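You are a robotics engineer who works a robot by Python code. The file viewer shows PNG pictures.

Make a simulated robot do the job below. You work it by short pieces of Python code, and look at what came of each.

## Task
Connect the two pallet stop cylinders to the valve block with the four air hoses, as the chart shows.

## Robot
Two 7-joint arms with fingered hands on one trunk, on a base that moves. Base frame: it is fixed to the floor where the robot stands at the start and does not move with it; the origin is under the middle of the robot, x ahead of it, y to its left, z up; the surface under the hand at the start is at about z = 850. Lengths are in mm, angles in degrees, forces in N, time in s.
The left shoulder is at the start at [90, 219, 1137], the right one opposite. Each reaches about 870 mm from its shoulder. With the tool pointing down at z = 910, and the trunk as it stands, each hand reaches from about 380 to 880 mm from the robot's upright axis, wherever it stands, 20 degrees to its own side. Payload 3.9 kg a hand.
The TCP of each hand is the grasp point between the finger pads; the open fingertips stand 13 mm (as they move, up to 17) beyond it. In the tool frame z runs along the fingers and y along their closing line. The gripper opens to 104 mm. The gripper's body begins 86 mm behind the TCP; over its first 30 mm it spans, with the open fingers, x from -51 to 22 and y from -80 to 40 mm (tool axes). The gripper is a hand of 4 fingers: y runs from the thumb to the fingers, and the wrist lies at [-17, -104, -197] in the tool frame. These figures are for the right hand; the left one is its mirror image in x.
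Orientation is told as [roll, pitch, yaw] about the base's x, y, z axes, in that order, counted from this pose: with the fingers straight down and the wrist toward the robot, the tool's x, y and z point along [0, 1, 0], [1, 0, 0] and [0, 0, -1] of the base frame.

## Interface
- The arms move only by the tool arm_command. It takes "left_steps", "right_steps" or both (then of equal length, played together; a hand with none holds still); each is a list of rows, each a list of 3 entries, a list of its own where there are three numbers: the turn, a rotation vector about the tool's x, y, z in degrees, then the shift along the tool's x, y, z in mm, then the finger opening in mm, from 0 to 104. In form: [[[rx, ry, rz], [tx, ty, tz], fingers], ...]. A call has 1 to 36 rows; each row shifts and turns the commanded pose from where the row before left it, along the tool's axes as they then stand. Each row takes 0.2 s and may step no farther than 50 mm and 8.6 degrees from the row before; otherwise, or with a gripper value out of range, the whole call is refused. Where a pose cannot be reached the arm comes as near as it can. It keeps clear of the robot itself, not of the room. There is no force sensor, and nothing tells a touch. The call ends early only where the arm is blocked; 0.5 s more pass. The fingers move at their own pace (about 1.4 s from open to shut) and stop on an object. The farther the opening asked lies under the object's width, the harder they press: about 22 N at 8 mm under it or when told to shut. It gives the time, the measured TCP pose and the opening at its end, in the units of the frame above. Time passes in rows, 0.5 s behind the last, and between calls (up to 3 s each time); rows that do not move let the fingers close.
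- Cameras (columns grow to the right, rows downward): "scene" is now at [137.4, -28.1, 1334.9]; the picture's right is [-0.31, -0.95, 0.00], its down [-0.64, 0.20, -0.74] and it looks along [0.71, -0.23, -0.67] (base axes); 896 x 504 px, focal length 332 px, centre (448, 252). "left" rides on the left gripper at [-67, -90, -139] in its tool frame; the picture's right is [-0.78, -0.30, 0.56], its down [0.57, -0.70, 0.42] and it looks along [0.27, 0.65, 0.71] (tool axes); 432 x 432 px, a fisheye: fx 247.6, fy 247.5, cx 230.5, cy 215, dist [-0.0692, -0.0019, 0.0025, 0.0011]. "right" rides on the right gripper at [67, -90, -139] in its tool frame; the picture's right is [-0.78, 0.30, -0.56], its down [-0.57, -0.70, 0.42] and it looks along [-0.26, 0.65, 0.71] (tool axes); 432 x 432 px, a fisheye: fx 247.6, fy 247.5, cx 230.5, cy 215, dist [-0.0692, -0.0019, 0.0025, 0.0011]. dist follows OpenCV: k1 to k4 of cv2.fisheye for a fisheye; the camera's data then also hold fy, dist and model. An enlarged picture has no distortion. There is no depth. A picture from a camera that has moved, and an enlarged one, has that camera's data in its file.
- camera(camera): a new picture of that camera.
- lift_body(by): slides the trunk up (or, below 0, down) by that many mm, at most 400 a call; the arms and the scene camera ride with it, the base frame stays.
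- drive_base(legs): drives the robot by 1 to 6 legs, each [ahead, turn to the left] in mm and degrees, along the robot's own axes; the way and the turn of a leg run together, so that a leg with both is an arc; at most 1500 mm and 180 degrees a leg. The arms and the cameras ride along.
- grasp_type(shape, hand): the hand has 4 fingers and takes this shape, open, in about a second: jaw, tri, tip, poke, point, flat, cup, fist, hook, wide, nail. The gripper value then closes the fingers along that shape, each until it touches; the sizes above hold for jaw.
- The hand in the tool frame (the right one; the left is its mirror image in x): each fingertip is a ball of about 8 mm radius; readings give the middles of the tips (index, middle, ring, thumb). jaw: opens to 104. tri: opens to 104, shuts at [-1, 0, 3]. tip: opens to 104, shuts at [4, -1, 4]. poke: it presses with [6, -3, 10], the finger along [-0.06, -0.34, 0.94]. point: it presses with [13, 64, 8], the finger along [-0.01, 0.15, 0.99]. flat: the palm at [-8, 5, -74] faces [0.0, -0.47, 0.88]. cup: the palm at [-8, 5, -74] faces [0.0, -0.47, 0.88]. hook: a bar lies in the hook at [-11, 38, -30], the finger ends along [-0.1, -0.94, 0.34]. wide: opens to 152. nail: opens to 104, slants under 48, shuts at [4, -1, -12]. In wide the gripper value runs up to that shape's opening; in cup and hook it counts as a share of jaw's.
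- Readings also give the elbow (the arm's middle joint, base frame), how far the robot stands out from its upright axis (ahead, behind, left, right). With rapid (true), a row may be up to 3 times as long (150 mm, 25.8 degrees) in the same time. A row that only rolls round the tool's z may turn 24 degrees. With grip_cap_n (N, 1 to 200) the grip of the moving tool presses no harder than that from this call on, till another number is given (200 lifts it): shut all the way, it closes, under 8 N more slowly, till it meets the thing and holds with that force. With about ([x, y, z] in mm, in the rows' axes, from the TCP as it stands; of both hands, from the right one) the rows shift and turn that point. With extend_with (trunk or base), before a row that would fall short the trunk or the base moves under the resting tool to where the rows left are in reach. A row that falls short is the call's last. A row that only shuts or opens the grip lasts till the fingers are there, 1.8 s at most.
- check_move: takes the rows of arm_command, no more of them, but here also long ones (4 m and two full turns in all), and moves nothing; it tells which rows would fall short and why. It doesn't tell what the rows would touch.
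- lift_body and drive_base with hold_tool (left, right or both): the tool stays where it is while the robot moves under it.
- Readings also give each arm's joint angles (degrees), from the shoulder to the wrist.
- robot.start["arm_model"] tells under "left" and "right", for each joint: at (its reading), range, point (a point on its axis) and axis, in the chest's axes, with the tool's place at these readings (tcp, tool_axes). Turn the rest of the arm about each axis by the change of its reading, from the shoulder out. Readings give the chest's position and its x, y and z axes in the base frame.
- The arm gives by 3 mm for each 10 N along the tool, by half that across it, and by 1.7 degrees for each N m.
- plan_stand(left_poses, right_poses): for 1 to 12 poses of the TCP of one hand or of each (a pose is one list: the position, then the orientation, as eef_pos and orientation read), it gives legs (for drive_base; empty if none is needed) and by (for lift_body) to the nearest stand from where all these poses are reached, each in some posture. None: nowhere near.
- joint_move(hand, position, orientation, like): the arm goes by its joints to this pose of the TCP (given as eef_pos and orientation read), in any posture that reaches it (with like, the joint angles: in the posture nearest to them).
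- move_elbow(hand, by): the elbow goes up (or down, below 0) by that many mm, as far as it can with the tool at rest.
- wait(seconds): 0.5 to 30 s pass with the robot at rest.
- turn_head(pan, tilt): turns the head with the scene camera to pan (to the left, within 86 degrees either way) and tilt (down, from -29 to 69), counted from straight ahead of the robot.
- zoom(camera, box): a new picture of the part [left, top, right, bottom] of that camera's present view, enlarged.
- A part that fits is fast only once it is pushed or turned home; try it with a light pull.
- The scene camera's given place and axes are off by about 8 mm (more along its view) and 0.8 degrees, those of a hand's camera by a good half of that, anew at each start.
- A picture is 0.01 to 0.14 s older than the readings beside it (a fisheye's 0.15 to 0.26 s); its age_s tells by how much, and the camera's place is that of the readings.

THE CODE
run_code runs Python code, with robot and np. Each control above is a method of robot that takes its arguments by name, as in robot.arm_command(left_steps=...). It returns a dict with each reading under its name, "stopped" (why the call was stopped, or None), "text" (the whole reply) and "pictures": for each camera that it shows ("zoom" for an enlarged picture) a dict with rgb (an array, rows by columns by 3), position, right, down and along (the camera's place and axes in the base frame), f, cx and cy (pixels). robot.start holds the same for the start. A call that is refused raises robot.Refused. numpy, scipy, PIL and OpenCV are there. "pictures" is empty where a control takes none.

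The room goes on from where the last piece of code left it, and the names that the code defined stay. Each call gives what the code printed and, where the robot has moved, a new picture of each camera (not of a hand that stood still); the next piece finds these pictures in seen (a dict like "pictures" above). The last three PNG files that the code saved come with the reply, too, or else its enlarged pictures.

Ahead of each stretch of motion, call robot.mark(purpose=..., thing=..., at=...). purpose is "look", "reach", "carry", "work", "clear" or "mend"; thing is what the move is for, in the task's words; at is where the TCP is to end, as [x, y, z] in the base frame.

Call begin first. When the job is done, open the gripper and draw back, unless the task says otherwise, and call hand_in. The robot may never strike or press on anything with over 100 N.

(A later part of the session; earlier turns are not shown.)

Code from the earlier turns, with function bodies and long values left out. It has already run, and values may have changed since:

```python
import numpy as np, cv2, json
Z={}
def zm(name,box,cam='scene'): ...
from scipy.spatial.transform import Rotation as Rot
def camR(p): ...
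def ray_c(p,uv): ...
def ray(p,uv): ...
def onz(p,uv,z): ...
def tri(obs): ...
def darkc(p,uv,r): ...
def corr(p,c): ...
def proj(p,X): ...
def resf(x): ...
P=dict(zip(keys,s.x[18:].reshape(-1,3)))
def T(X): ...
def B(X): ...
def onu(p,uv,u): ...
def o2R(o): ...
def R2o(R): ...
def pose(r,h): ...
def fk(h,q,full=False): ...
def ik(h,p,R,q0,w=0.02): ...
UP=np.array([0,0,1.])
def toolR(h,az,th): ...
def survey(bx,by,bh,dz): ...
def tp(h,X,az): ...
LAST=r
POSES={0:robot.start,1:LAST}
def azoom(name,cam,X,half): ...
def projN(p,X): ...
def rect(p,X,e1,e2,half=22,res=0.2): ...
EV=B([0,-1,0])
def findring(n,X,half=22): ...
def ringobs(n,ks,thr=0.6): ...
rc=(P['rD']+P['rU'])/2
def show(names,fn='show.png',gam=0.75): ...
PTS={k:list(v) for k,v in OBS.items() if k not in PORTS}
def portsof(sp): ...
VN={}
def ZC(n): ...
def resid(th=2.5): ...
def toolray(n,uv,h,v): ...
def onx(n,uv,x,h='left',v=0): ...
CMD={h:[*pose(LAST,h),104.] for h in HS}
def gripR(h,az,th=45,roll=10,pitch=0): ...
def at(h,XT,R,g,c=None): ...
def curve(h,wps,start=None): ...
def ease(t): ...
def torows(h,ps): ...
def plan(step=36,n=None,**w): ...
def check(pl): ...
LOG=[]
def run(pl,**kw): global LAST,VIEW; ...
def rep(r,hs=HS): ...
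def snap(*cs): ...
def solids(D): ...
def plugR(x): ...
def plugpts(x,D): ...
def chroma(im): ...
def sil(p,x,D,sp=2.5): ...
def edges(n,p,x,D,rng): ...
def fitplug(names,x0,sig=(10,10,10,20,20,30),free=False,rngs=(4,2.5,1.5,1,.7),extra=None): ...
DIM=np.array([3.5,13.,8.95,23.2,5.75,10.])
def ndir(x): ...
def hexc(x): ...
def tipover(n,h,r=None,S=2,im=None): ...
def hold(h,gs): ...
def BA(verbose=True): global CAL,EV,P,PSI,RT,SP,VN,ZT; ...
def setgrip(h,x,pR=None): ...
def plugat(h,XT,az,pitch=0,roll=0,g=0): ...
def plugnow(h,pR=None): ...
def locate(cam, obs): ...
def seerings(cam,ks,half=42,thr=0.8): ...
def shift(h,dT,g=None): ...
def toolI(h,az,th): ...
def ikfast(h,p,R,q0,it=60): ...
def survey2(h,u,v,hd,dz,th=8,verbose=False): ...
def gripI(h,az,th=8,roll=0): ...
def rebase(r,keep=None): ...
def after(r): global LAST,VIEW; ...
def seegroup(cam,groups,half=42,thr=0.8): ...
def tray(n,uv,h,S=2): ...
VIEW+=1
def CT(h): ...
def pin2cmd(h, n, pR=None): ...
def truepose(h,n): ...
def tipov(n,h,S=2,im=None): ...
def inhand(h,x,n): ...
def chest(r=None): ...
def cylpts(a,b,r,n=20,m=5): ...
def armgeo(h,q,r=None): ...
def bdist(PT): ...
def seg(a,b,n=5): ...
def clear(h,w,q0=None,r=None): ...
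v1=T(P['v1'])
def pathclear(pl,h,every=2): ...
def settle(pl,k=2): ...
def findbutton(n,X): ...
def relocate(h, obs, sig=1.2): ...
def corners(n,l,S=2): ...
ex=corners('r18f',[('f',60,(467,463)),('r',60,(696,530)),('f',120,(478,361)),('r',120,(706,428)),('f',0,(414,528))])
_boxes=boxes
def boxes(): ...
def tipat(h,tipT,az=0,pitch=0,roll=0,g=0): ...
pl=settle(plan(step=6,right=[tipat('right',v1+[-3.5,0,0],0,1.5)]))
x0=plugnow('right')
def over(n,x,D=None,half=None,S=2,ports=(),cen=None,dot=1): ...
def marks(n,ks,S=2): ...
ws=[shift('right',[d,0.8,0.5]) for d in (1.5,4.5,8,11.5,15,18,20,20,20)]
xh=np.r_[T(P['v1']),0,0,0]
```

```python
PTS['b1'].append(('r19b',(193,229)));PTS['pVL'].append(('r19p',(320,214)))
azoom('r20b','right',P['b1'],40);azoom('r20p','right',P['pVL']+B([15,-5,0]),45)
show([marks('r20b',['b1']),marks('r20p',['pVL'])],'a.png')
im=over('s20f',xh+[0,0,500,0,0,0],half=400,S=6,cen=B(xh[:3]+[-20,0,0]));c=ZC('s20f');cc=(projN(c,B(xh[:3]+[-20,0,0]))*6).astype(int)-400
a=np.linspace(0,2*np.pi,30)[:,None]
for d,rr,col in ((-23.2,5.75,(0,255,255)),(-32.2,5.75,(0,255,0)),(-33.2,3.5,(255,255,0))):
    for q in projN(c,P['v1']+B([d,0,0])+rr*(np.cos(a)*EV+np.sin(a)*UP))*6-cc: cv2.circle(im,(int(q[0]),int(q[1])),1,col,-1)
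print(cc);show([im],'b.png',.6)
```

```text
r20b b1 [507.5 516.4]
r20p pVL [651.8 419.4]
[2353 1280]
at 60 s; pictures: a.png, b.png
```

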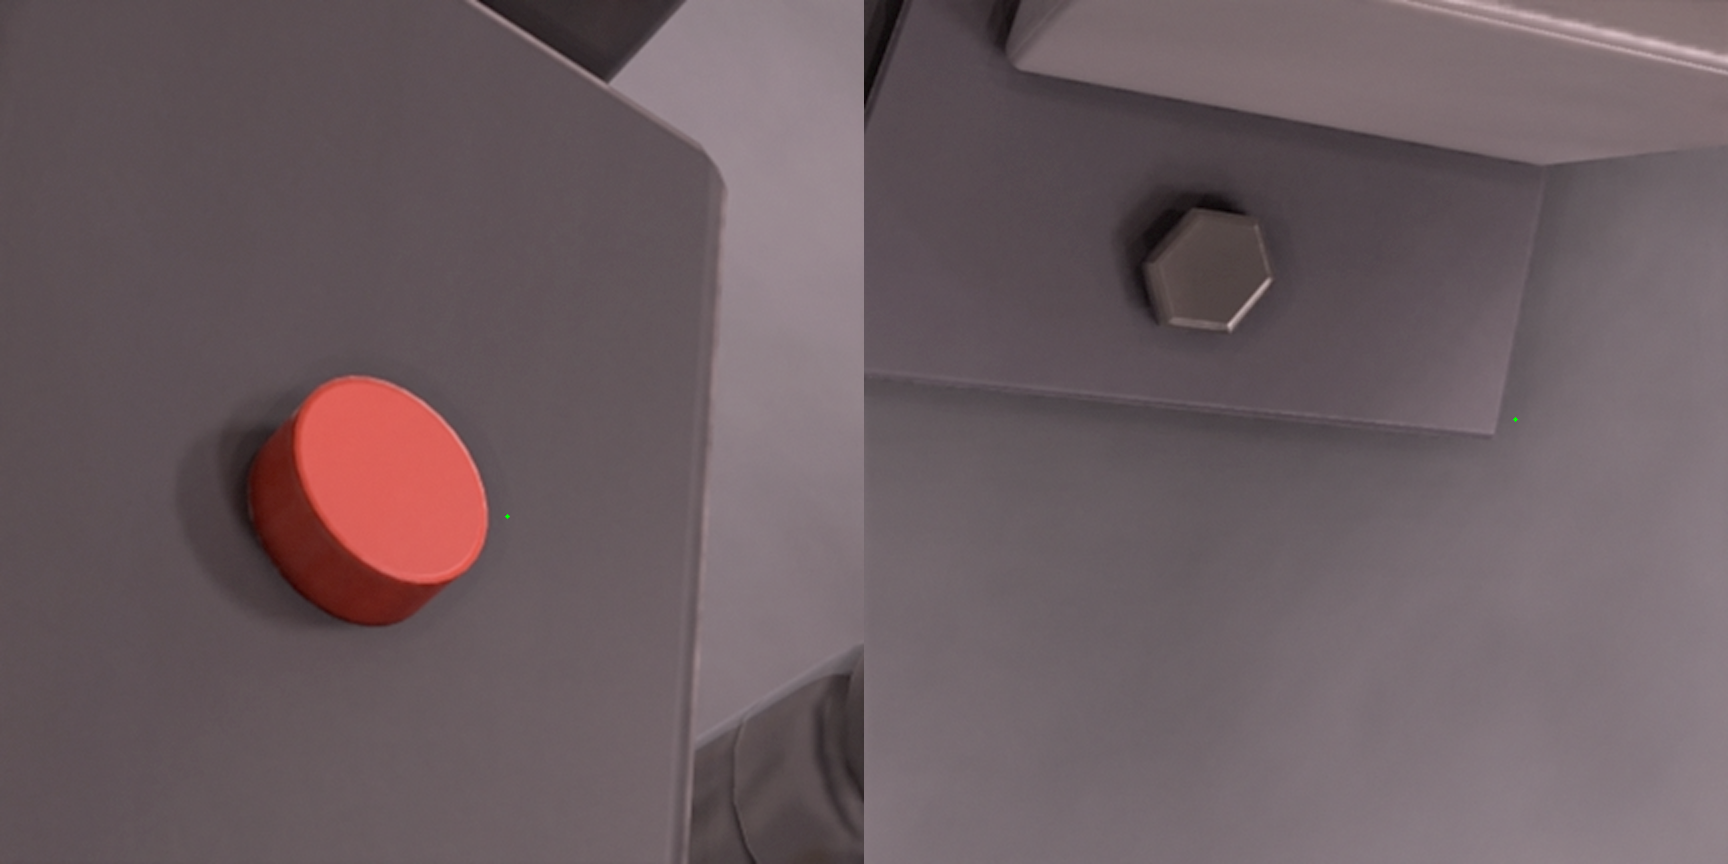

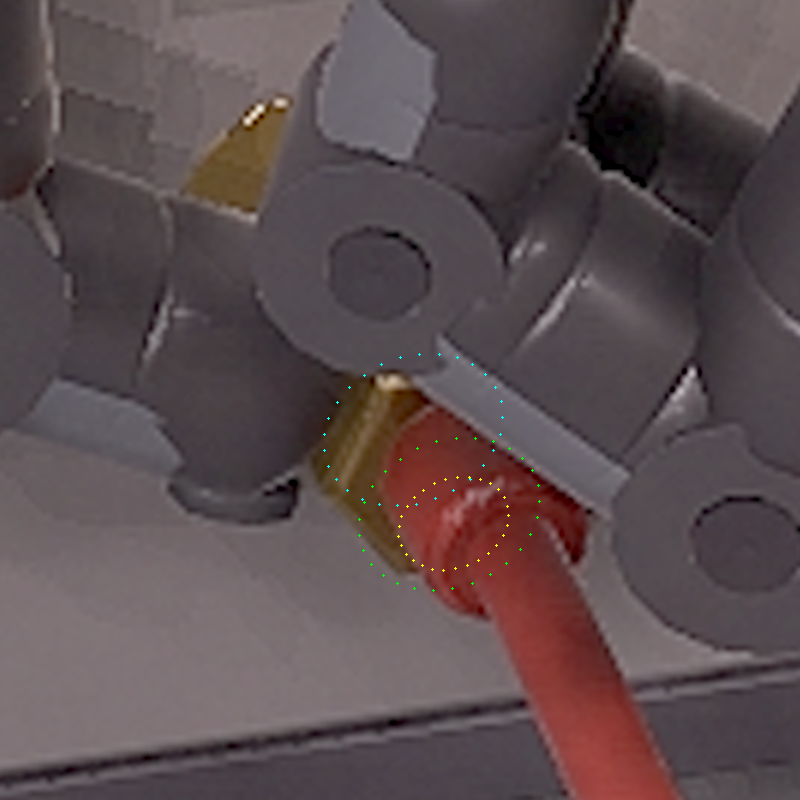

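```python
PTS['b1'].append(('r20b',(195.5,240)));PTS['pVL'].append(('r20p',(315,218)))
s=BA();print({k:np.round(v,2).tolist() for k,v in VN.items() if k[1]>=18});print(T(P['b1']),T(P['pVL']));v1=T(P['v1']);print(v1)
for n in ('s18r','s19r','s20r'): locate('scene',[(n,P[k],findring(n,P[k])[0]) for k in ('rD','rU')])
X,e=tri([(ZC('r20f'),np.array((652,447))/2),(ZC('s20f'),(np.array((388,380))+cc)/6)]);print(T(X)-v1,e)
for n,k in (('r18f',-3),('r19f',-2),('r20f',-1)):
    p,R=truepose('right',n);cm=LOG[k]['right'];print(n,'hand err',T(p-cm[0]),T(np.degrees(Rot.from_matrix(R@cm[1].T).as_rotvec())))
x,D,ne,e=fitplug(['r18f','s18f'],plugnow('right',LOG[-3]['right'][:2]),sig=(2,2,2,8,10,20),extra=ex);print(x,'tip-port',x[:3]+13*ndir(x)-v1,ex(x))
```

```text
rms 0.38 max 1.6
scene [-2.06  3.8  -7.96 -0.01  0.03  0.54] [1.25 1.19 1.22 0.08 0.09 0.08]
left [-1.71 -0.29 11.68  0.16  0.28  0.29] [0.86 0.73 0.72 0.1  0.07 0.05]
right [-0.24  0.96 -7.72 -0.25  0.01  0.  ] [0.85 0.74 0.89 0.1  0.09 0.08]
SP [ -11.13  804.67  125.26   45.96  899.45  321.08 -208.39  881.54  995.41  849.69  804.64  804.53]
sd [0.1  0.64 1.33 0.06 0.8  1.34 1.44 0.8  0.78 0.79 0.68 0.67]
{('right', 18): [0.19, -0.32, 0.37, 0.03, 0.06, -0.06], ('scene', 18): [0.06, 0.01, 0.07, -0.0, 0.0, 0.01], ('right', 19): [0.03, 0.58, 0.89, 0.0, -0.03, 0.05], ('scene', 19): [-0.01, 0.05, 0.12, 0.0, 0.0, -0.0], ('right', 20): [-0.9, -0.23, 0.22, 0.02, -0.05, 0.06], ('scene', 20): [0.04, 0.0, 0.03, 0.0, 0.0, 0.0]}
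[836.2 102.5 974.1] [805.3 181.1 849.8]
[804.7 125.3 899.4]
VN ('scene', 18) [ 0.04  0.06  0.07 -0.    0.    0.  ] res [ 0.  0. -0. -0.]
VN ('scene', 19) [-0.06  0.1   0.13 -0.    0.   -0.01] res [-0.   0.1  0.  -0.1]
VN ('scene', 20) [ 0.    0.05  0.03 -0.    0.   -0.  ] res [-0.  0.  0. -0.]
[-26.8   3.    6.8] [0.3 0.3]
r18f hand err [0.7 1.4 0.5] [-0.   0.1 -0. ]
r19f hand err [ 0.4  0.3 -1.3] [-0.2 -0.  -0.1]
r20f hand err [-3.6  0.2 -0.4] [-0.3  0.  -0.3]
[774.6 125.6 900.7   0.2   5.4   0. ] tip-port [-17.2   0.4   2.4] [-0.4  0.4  0.6 -1.5  3.9 -3.1  0.   0.1 -1.8  2.5]
at 60 s; pictures: none, as the robot has not moved
```

```python
ws=[shift('right',[d,0.5,0]) for d in (-2.5,-5,-7.5,-7.5,-7.5)]
robot.mark(purpose='work',thing='red hose, light pull at valve port 1',at=list(ws[-1][0]))
r=run({'right':ws});snap('right','scene')
azoom('r21f','right',CMD['right'][0],50);azoom('s21f','scene',P['v1'],42)
azoom('s21r','scene',rc,42);locate('scene',[('s21r',P[k],findring('s21r',P[k])[0]) for k in ('rD','rU')])
azoom('r21b','right',P['b1'],40);azoom('r21p','right',P['pVL']+B([15,-5,0]),45)
def homeview(n,k,S=6,half=400):
    xh=np.r_[T(P[k]),0,0,0];c=ZC(n);im=cv2.resize(Z[n]['rgb'],None,fx=S,fy=S,interpolation=cv2.INTER_CUBIC);a=np.linspace(0,2*np.pi,30)[:,None]
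    for d,rr,col in ((0,9.7,(255,0,255)),(-23.2,5.75,(0,255,255)),(-32.2,5.75,(0,255,0))):
        for q in projN(c,P[k]+B([d,0,0])+rr*(np.cos(a)*EV+np.sin(a)*UP))*S: cv2.circle(im,(int(q[0]),int(q[1])),1,col,-1)
    cc=np.maximum((projN(c,B(xh[:3]+[-20,0,0]))*S).astype(int)-half,0);print('crop',cc);return im[cc[1]:cc[1]+2*half,cc[0]:cc[0]+2*half]
show([marks('r21f',[]),homeview('s21f','v1')],'a.png',.6);show([marks('r21b',['b1']),marks('r21p',['pVL'])],'b.png')
```

```text
t 61.6 stopped None chest z 1125.6
  right pinchT [783.4 122.7 902. ] err [-0.8 -0.8  1.2] rot [-0.21 -0.05 -0.08] w 7.1 tips [7.9, 9.9, -9.0] [0.8, -16.1, -12.6] q [72.4, 52.9, -69.9, 70.4, 76.7, -110.2, 153.5] elb [ 490.1    8.7 1120.6]
VN ('scene', 21) [-0.02  0.07  0.07 -0.    0.   -0.  ] res [-0.   0.1  0.  -0. ]
crop [2371 1277]
r21b b1 [427.7 466.8]
r21p pVL [626.3 417.4]
at 62 s; pictures: scene, a.png, b.png
```

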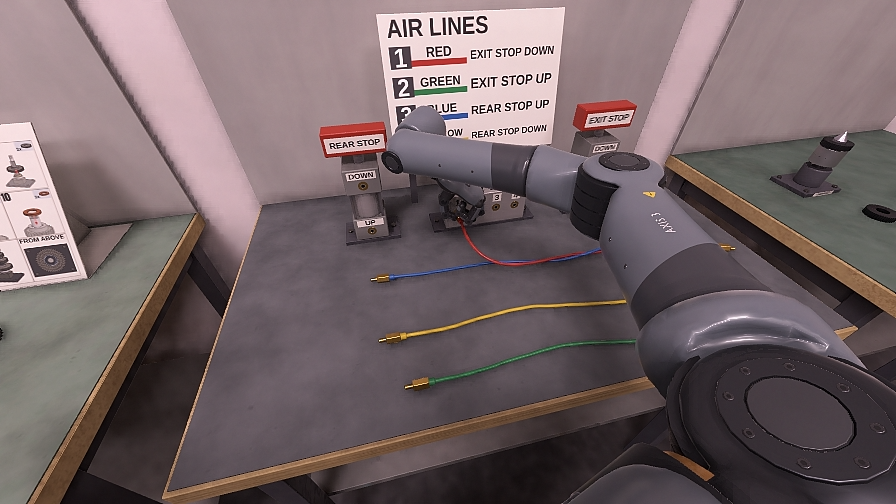

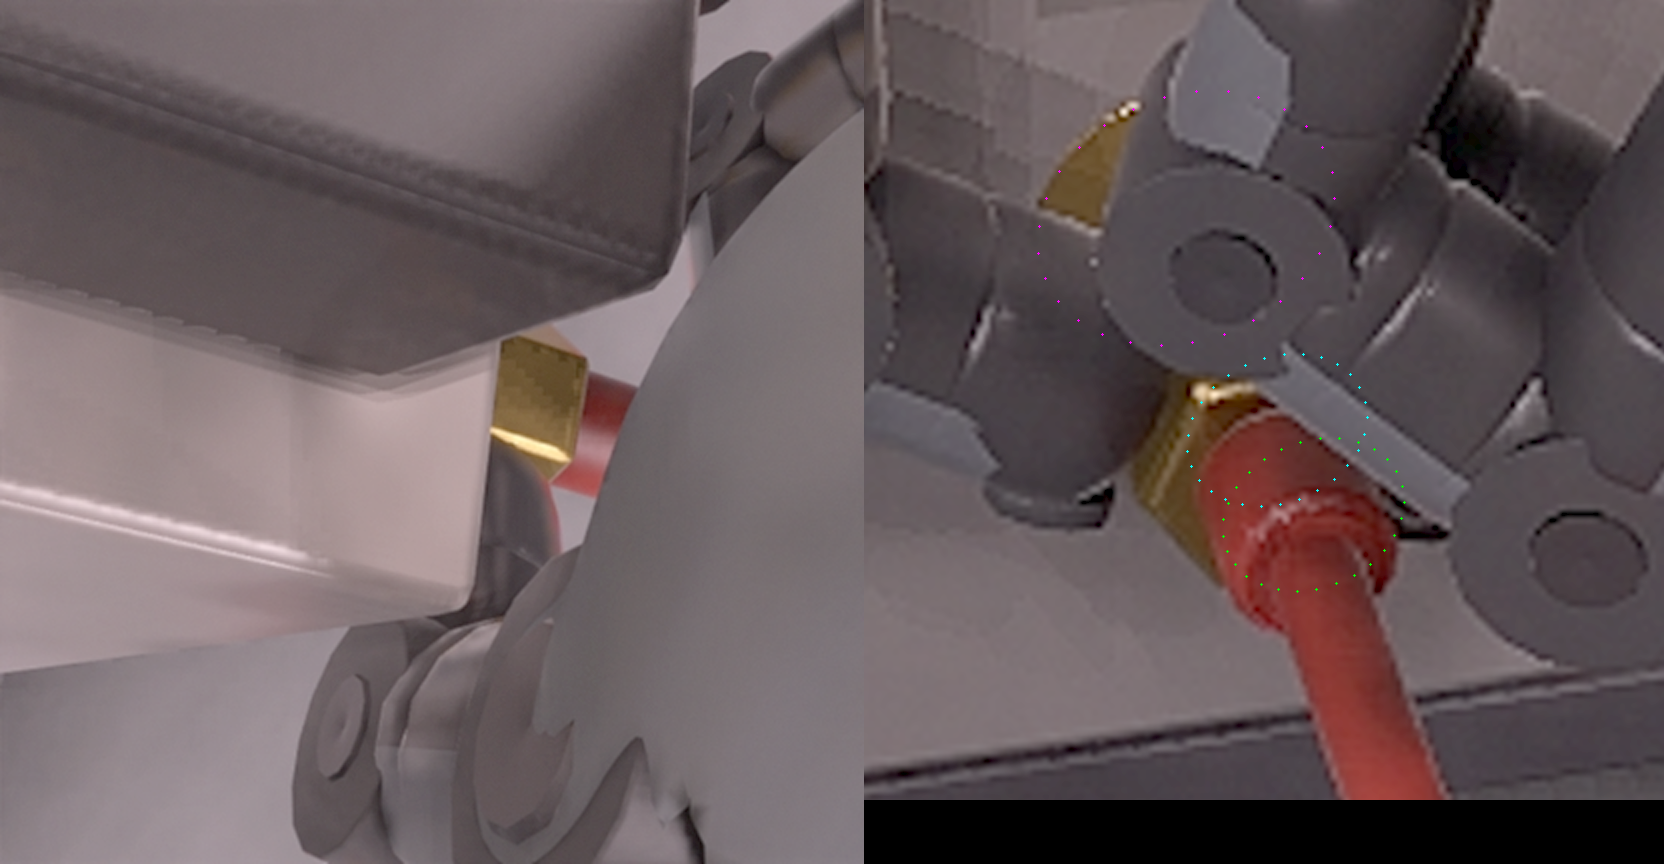

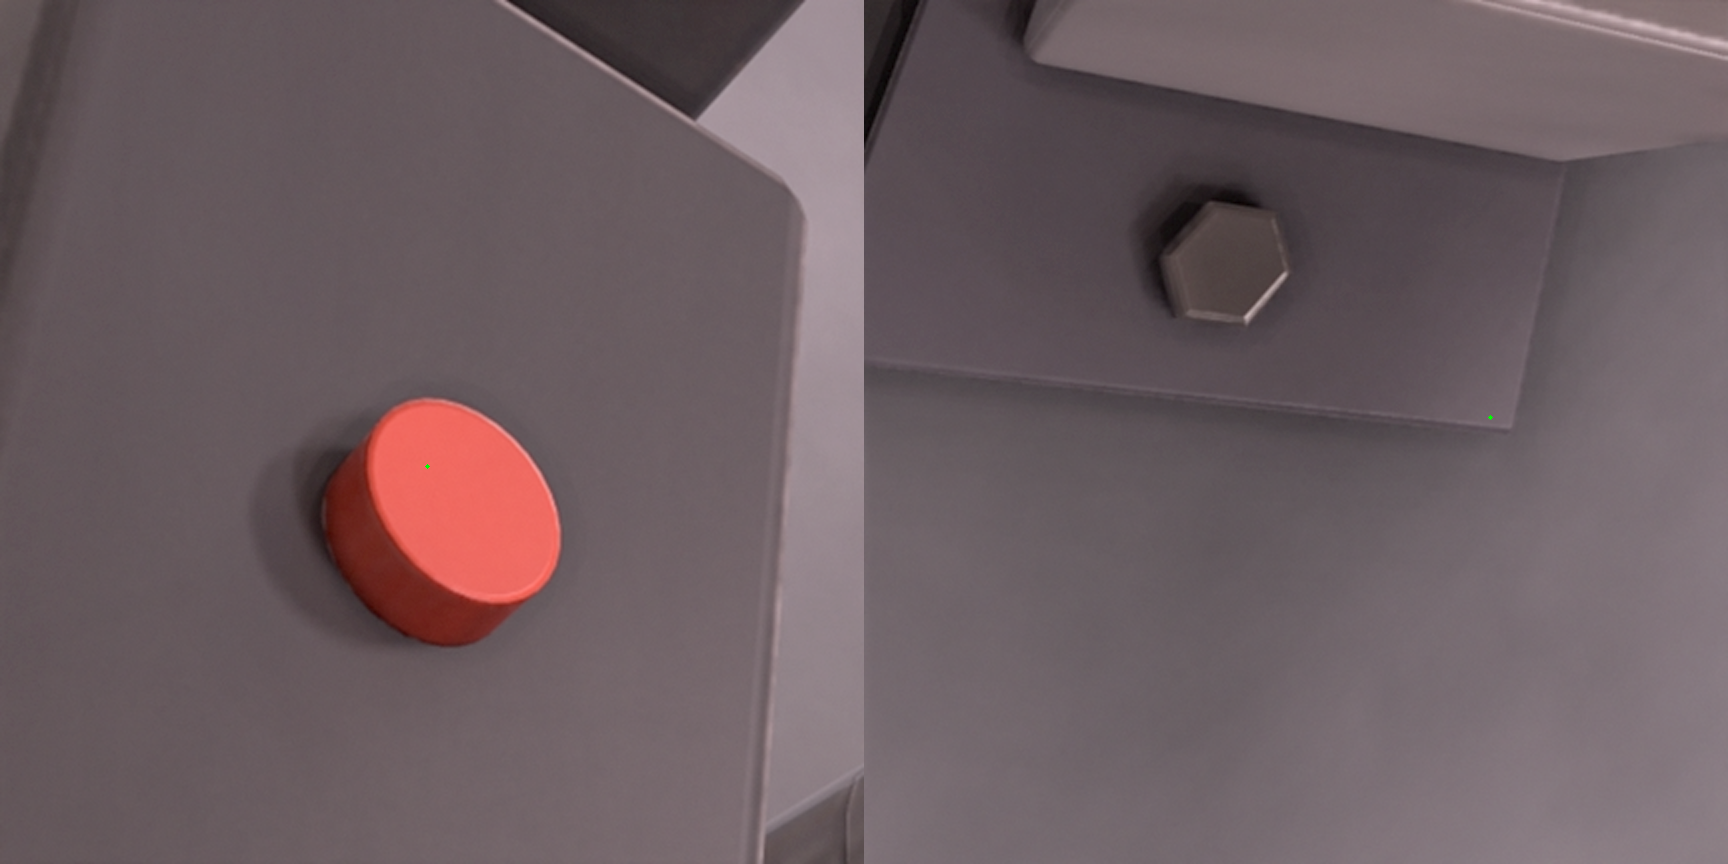

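```python
pin2cmd('right','r21f')
relocate('right',[('r21b',P['b1'],np.array((464,501))/2),('r21p',P['pVL'],np.array((1511-864,431))/2)],sig=3)
X,e=tri([(ZC('r21f'),np.array((568,462))/2),(ZC('s21f'),(np.array((343,396))+[2371,1277])/6)]);print(T(X)-v1,e)
p,R=truepose('right','r21f');print('hand err',T(p-CMD['right'][0]));print([T(p+R@np.array(t))-v1 for t in LAST['right_fingertips']])
p,R=truepose('right','r20f');print([T(p+R@np.array(t))-v1 for t in POSES[20]['right_fingertips']])
# collar rear ring centre from scene rays at several depths
for n,uv,cc_ in (('s20f',(507,548),cc),('s21f',(441,555),np.array([2371,1277]))):
    print(n,[onu(ZC(n),(np.array(uv)+cc_)/6,v1[0]-32.2-d)-v1 for d in (0,2,4,6)])
```

```text
shift T [ 1.9  1.  -0.2] res [ 0.6  0.2 -0.8 -0.1]
[-26.6   5.8   5.9] [0.4 0.4]
hand err [ 2.   1.  -0.2]
[array([-17.9, -11.4,  -4.2]), array([-33.5,  -2.3,  46.2]), array([-51.8,   3.9,  53.4]), array([-16.8,  14.6,   3.7])]
[array([-16.1, -13.8,  -1.9]), array([-31.6,  -3.3,  46. ]), array([-49.2,   3.2,  53.1]), array([-17.7,  11.9,   5.3])]
s20f [array([-32.2,  -3.7,  -3.2]), array([-34.2,  -3.1,  -1.6]), array([-36.2,  -2.6,  -0.1]), array([-38.2,  -2. ,   1.5])]
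s21f [array([-32.2,   0.5,  -3. ]), array([-34.2,   1. ,  -1.4]), array([-36.2,   1.6,   0.1]), array([-38.2,   2.1,   1.7])]
at 62 s; pictures: none, as the robot has not moved
```

```python
p,R=CMD['right'][:2];ti,tt=[p+R@np.array(LAST['right_fingertips'][i]) for i in (0,3)];ax=(tt-ti)/np.linalg.norm(tt-ti);cpt=(ti+tt)/2
def leaned(a,dT):
    Q=Rot.from_rotvec(np.radians(-a)*ax).as_matrix();return [cpt+Q@(p-cpt)+B(dT),Q@R,0]
ws=[leaned(2.5,[1,-.3,0]),leaned(5,[2,-.6,.2]),leaned(7,[3.5,-.8,.4]),leaned(7,[6,-.8,.4]),leaned(7,[8.5,-.8,.4]),leaned(7,[10.5,-.8,.4])];ws+=[ws[-1]]*2
print(clear('right',ws[-1])[2:])
robot.mark(purpose='work',thing='red hose, left plug into valve port 1',at=list(ws[-1][0]))
r=run({'right':ws});snap('right','scene')
def lookv1():
    v=VIEW;azoom('r%df'%v,'right',CMD['right'][0],50);azoom('s%df'%v,'scene',P['v1'],42)
    azoom('s%dr'%v,'scene',rc,42);locate('scene',[('s%dr'%v,P[k],findring('s%dr'%v,P[k])[0]) for k in ('rD','rU')])
    azoom('r%db'%v,'right',P['b1'],40);azoom('r%dp'%v,'right',P['pVL']+B([15,-5,0]),45);pin2cmd('right','r%df'%v)
    show([marks('r%df'%v,[]),homeview('s%df'%v,'v1')],'a.png',.6);show([marks('r%db'%v,['b1']),marks('r%dp'%v,['pVL'])],'b.png')
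lookv1()
```

```text
('arm', (40.6, 'rhead'), 'cam', (28.3, 'chart1050'), 'hand', (-1.7, 'valve'))
t 63.3 stopped None chest z 1126.5
  right pinchT [788.6 121.1 902.4] err [-5.9 -1.6  1.4] rot [-0.2   0.19 -0.18] w 7.5 tips [7.9, 9.2, -11.7] [-2.1, -13.8, -13.0] q [70.7, 55.1, -69.4, 75.4, 73.4, -106.8, 159.8] elb [ 483.3   -4.4 1119.2]
VN ('scene', 22) [-0.    0.04  0.02 -0.    0.   -0.01] res [-0.  0.  0. -0.]
crop [2368 1281]
r22b b1 [542.5 507.9]
r22p pVL [649.8 411.4]
at 63 s; pictures: scene, right, a.png, b.png
```

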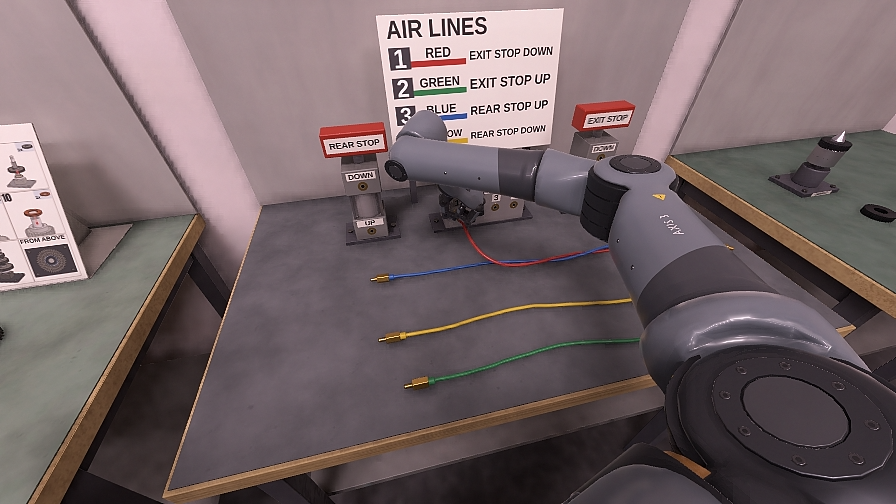

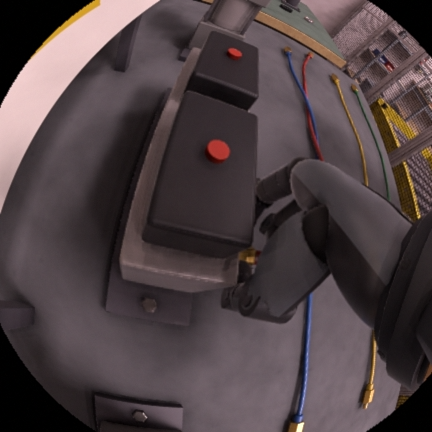

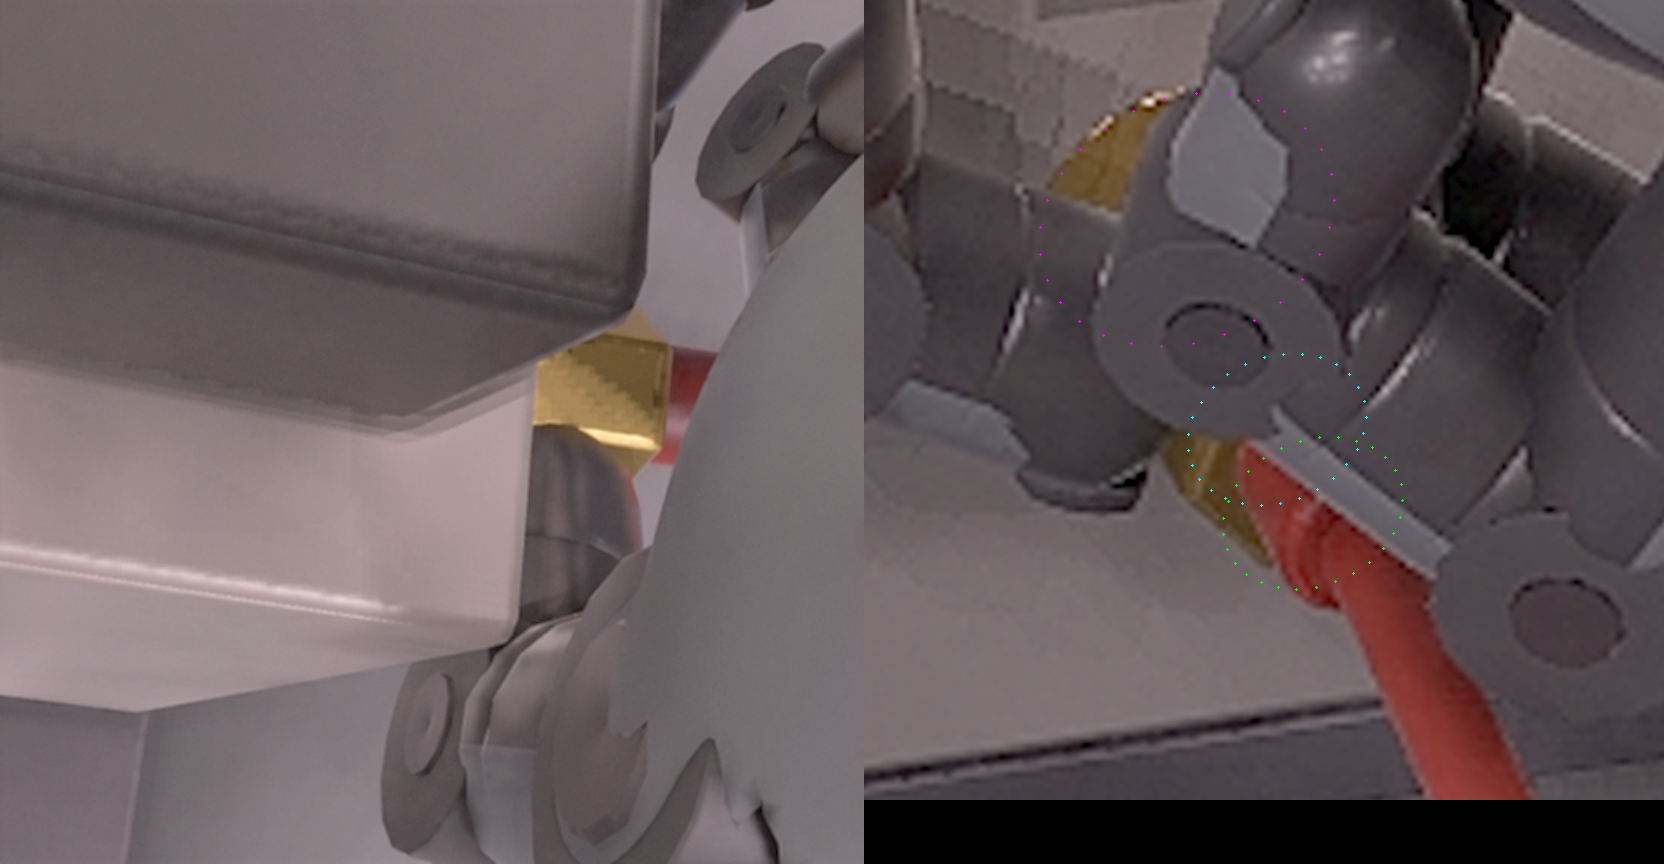

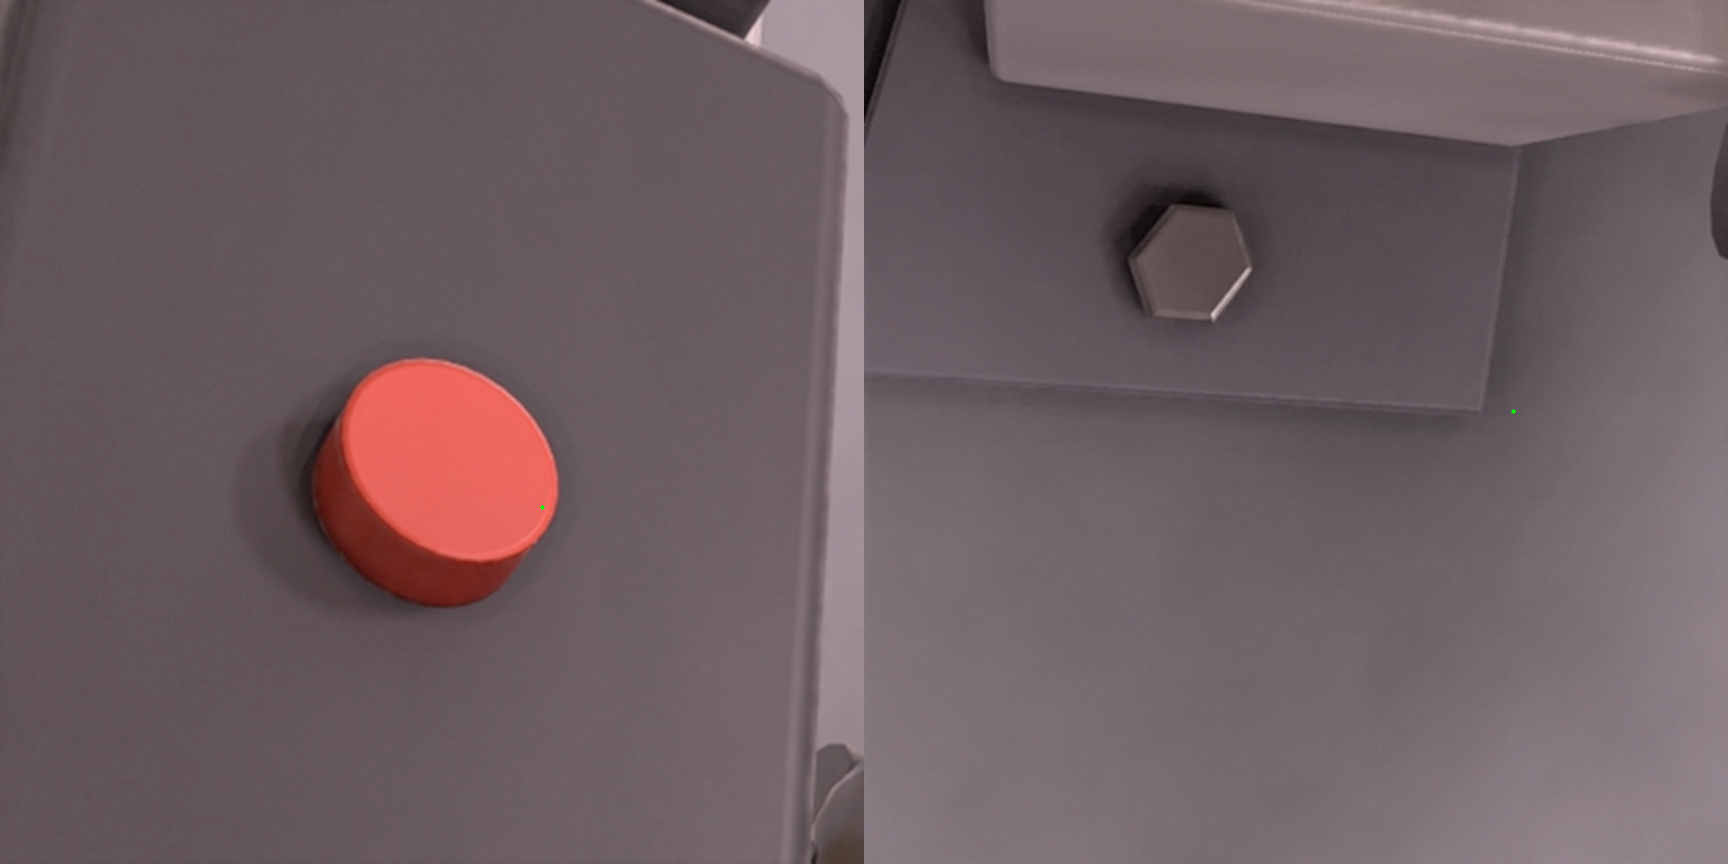

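```python
relocate('right',[('r22b',P['b1'],np.array((449,460))/2),('r22p',P['pVL'],np.array((1479-864,415))/2)],sig=5)
p,R=truepose('right','r22f');print('hand err',T(p-CMD['right'][0]));print([T(p+R@np.array(t))-v1 for t in LAST['right_fingertips']])
for n,uv in (('r20f',(652,447)),('r21f',(568,462)),('r22f',(657,447))):
    print(n,[T(onz(ZC(n),np.array(uv)/2,v1[2]+dz))-v1 for dz in (5,6.5,8)])
print([onu(ZC('s22f'),(np.array((503,530))+[2368,1281])/6,v1[0]-32.2-d)-v1 for d in (0,2,4,6)])
# how deep does the bore look, and does the ring stand proud of the face?
show(['l2U','l5v','l8rU'],'a.png',.5)
```

```text
shift T [-4.7 -0.5 -1.5] res [ 0.4  0.2 -0.3 -0.1]
hand err [-4.7 -0.5 -1.5]
[array([-14.3, -13.5,  -2.3]), array([-35.2,  -3.7,  43.2]), array([-53.9,   3.2,  48.2]), array([-16.5,  11.1,   2.5])]
r20f [array([-27.9,   2.9,   5. ]), array([-26.9,   3.3,   6.5]), array([-25.9,   3.8,   8. ])]
r21f [array([-27.1,   5.9,   5. ]), array([-26.1,   6.4,   6.5]), array([-25.1,   6.8,   8. ])]
r22f [array([-25.9,   3.5,   5. ]), array([-25.1,   3.8,   6.5]), array([-24.3,   4.2,   8. ])]
[array([-32.2,  -3.5,  -1.9]), array([-34.2,  -2.9,  -0.3]), array([-36.2,  -2.4,   1.2]), array([-38.2,  -1.8,   2.8])]
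at 63 s; pictures: a.png
```

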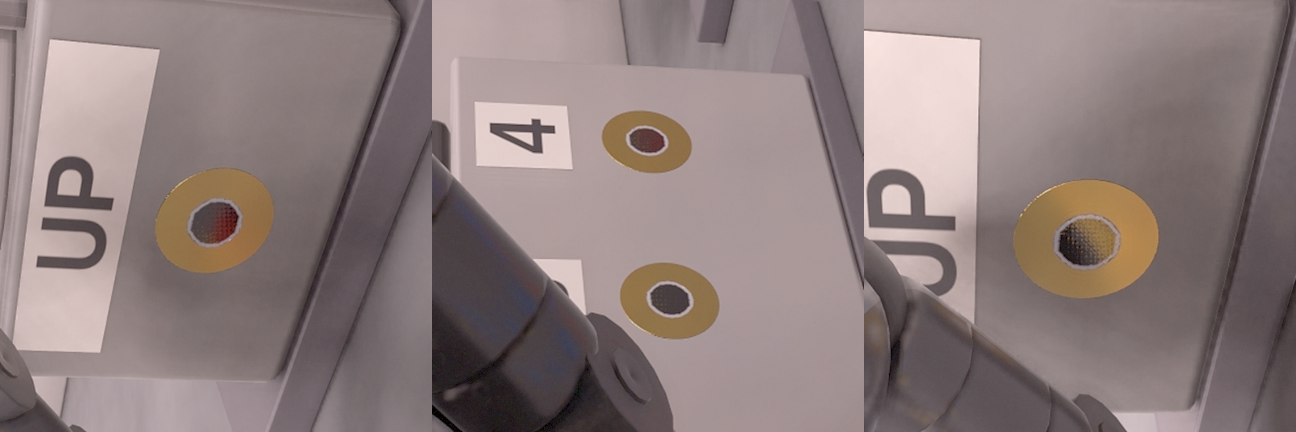

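```python
ws=[shift('right',d) for d in ([1,1.2,0.3],[2.2,1.8,0.5],[3.3,1.8,0.5])];ws+=[ws[-1]]*2
r=run({'right':ws});snap('right','scene');lookv1()
```

```text
t 64.4 stopped None chest z 1126.5
  right pinchT [791.2 123.5 901. ] err [-6.6 -1.1 -0.5] rot [-0.2   0.19 -0.28] w 7.0 tips [8.4, 10.4, -11.0] [-2.1, -13.8, -13.0] q [71.1, 54.3, -69.5, 73.9, 73.3, -106.8, 159.3] elb [ 486.9    2.3 1113.3]
VN ('scene', 23) [-0.01  0.05  0.07 -0.    0.   -0.  ] res [-0.  0.  0. -0.]
crop [2356 1281]
r23b b1 [502.9 502.1]
r23p pVL [638.8 411.5]
at 64 s; pictures: scene, right, a.png, b.png
```

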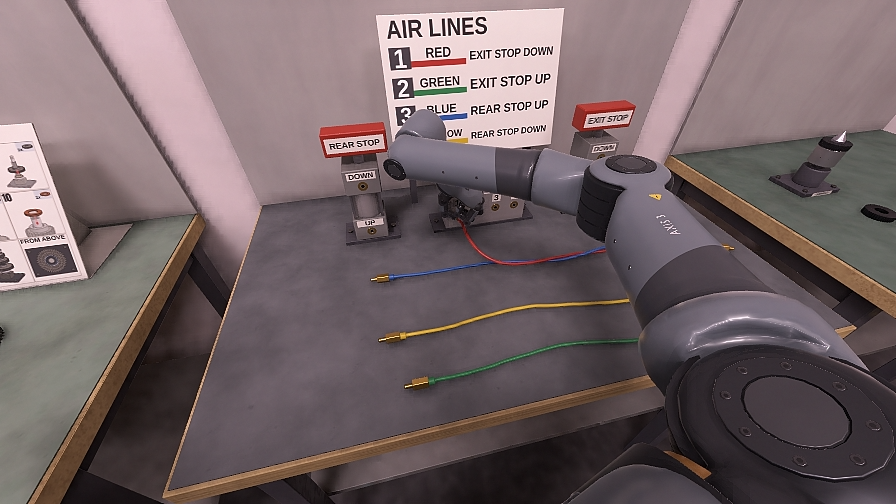

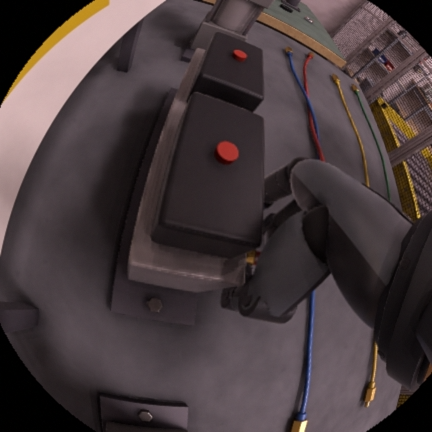

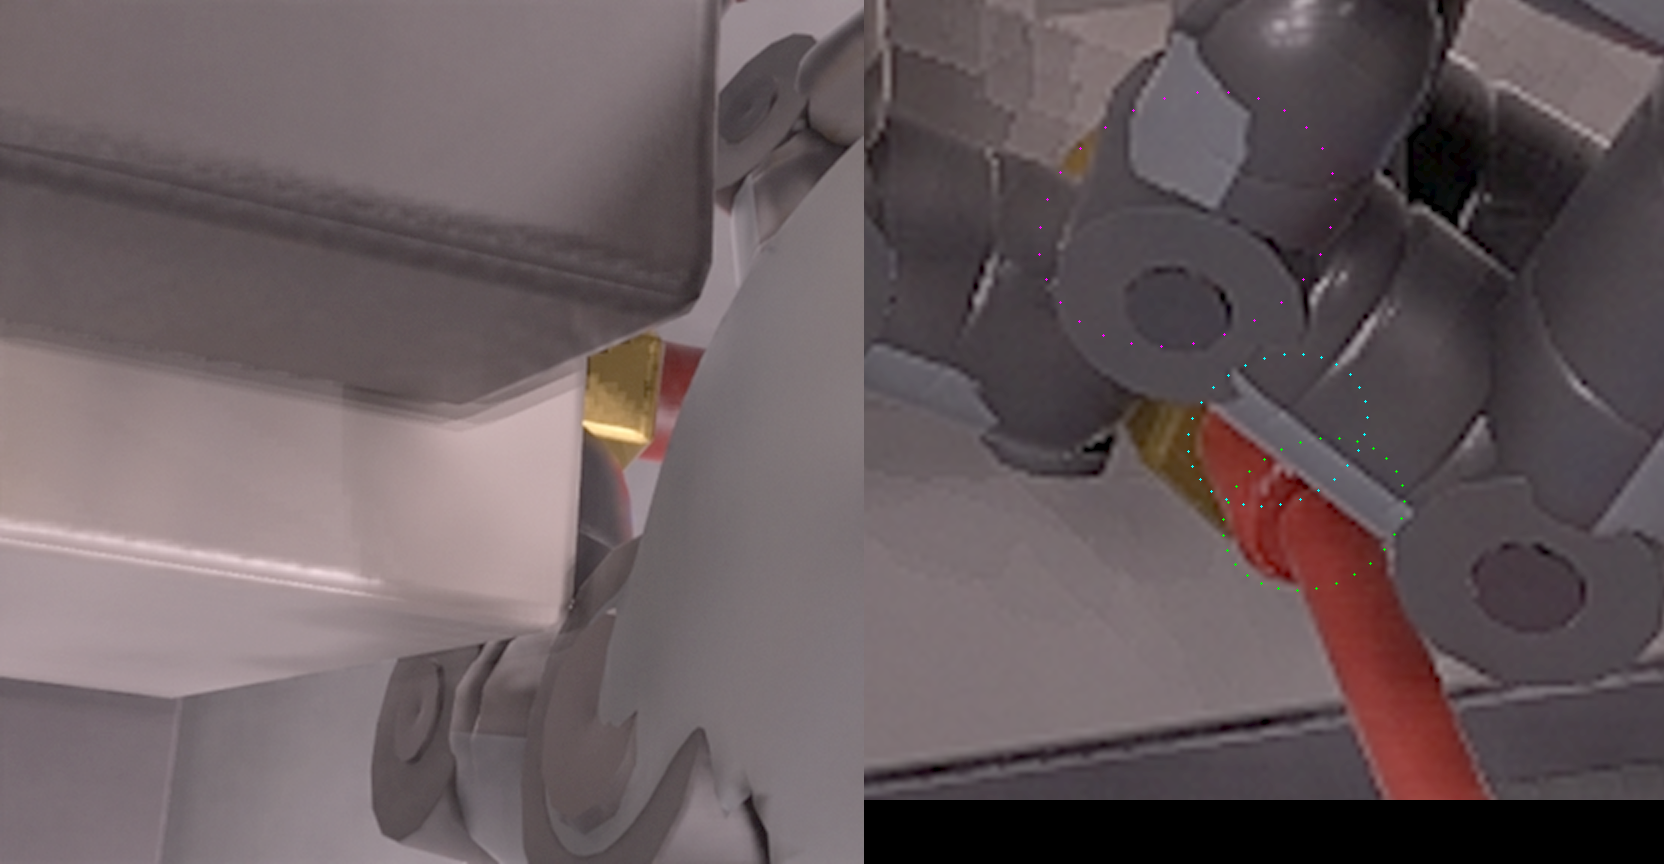

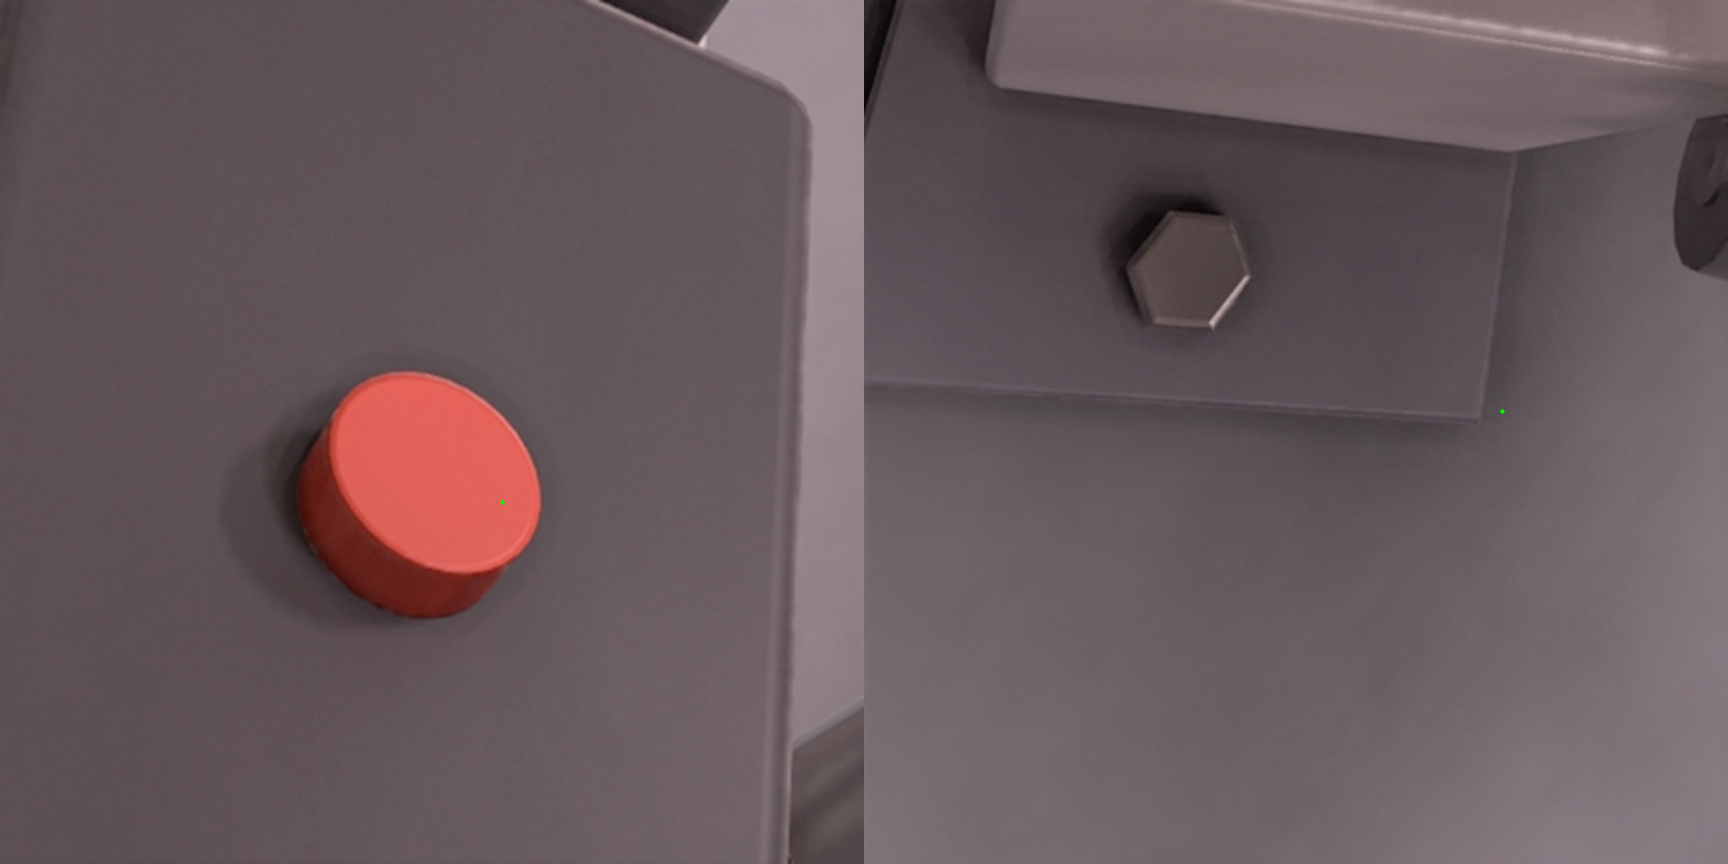

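```python
relocate('right',[('r23b',P['b1'],np.array((435,472))/2),('r23p',P['pVL'],np.array((1477-864,422))/2)],sig=5)
p,R=truepose('right','r23f');print('hand err',T(p-CMD['right'][0]));print([T(p+R@np.array(t))-v1 for t in LAST['right_fingertips']])
print([T(onz(ZC('r23f'),np.array((647,439))/2,v1[2]+dz))-v1 for dz in (5,6.5,8)])
print([onu(ZC('s23f'),(np.array((462,503))+[2356,1281])/6,v1[0]-32.2-d)-v1 for d in (-2,0,2)])
```

```text
shift T [-3.7 -1.1 -1.6] res [ 0.4  0.2 -0.3 -0.2]
hand err [-3.6 -1.1 -1.7]
[array([ -9.8, -13.5,  -2.9]), array([-30.8,  -2.5,  43.5]), array([-49.6,   4.4,  48.5]), array([-12.1,  12.2,   2.8])]
[array([-21.6,   4.7,   5. ]), array([-20.8,   5. ,   6.5]), array([-20. ,   5.4,   8. ])]
[array([-30.2,  -1.3,  -0.8]), array([-32.2,  -0.8,   0.8]), array([-34.2,  -0.2,   2.3])]
at 64 s; pictures: none, as the robot has not moved
```

```python
ws=[shift('right',d) for d in ([1,0.3,0],[2,0.6,0])];ws+=[ws[-1]]*2
r=run({'right':ws});snap('right','scene');lookv1()
```

```text
t 65.3 stopped None chest z 1126.5
  right pinchT [791.4 123.6 900.8] err [-8.4 -1.6 -0.7] rot [-0.23  0.1  -0.3 ] w 7.0 tips [8.4, 10.4, -11.0] [-2.1, -13.8, -13.0] q [71.1, 54.1, -69.6, 73.6, 73.2, -106.7, 159.2] elb [ 487.5    4.7 1115.6]
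VN ('scene', 24) [ 0.02  0.04  0.04 -0.    0.01 -0.  ] res [-0.  0.  0. -0.]
crop [2368 1282]
r24b b1 [533.7 505.8]
r24p pVL [648.  408.5]
at 65 s; pictures: scene, a.png, b.png
```

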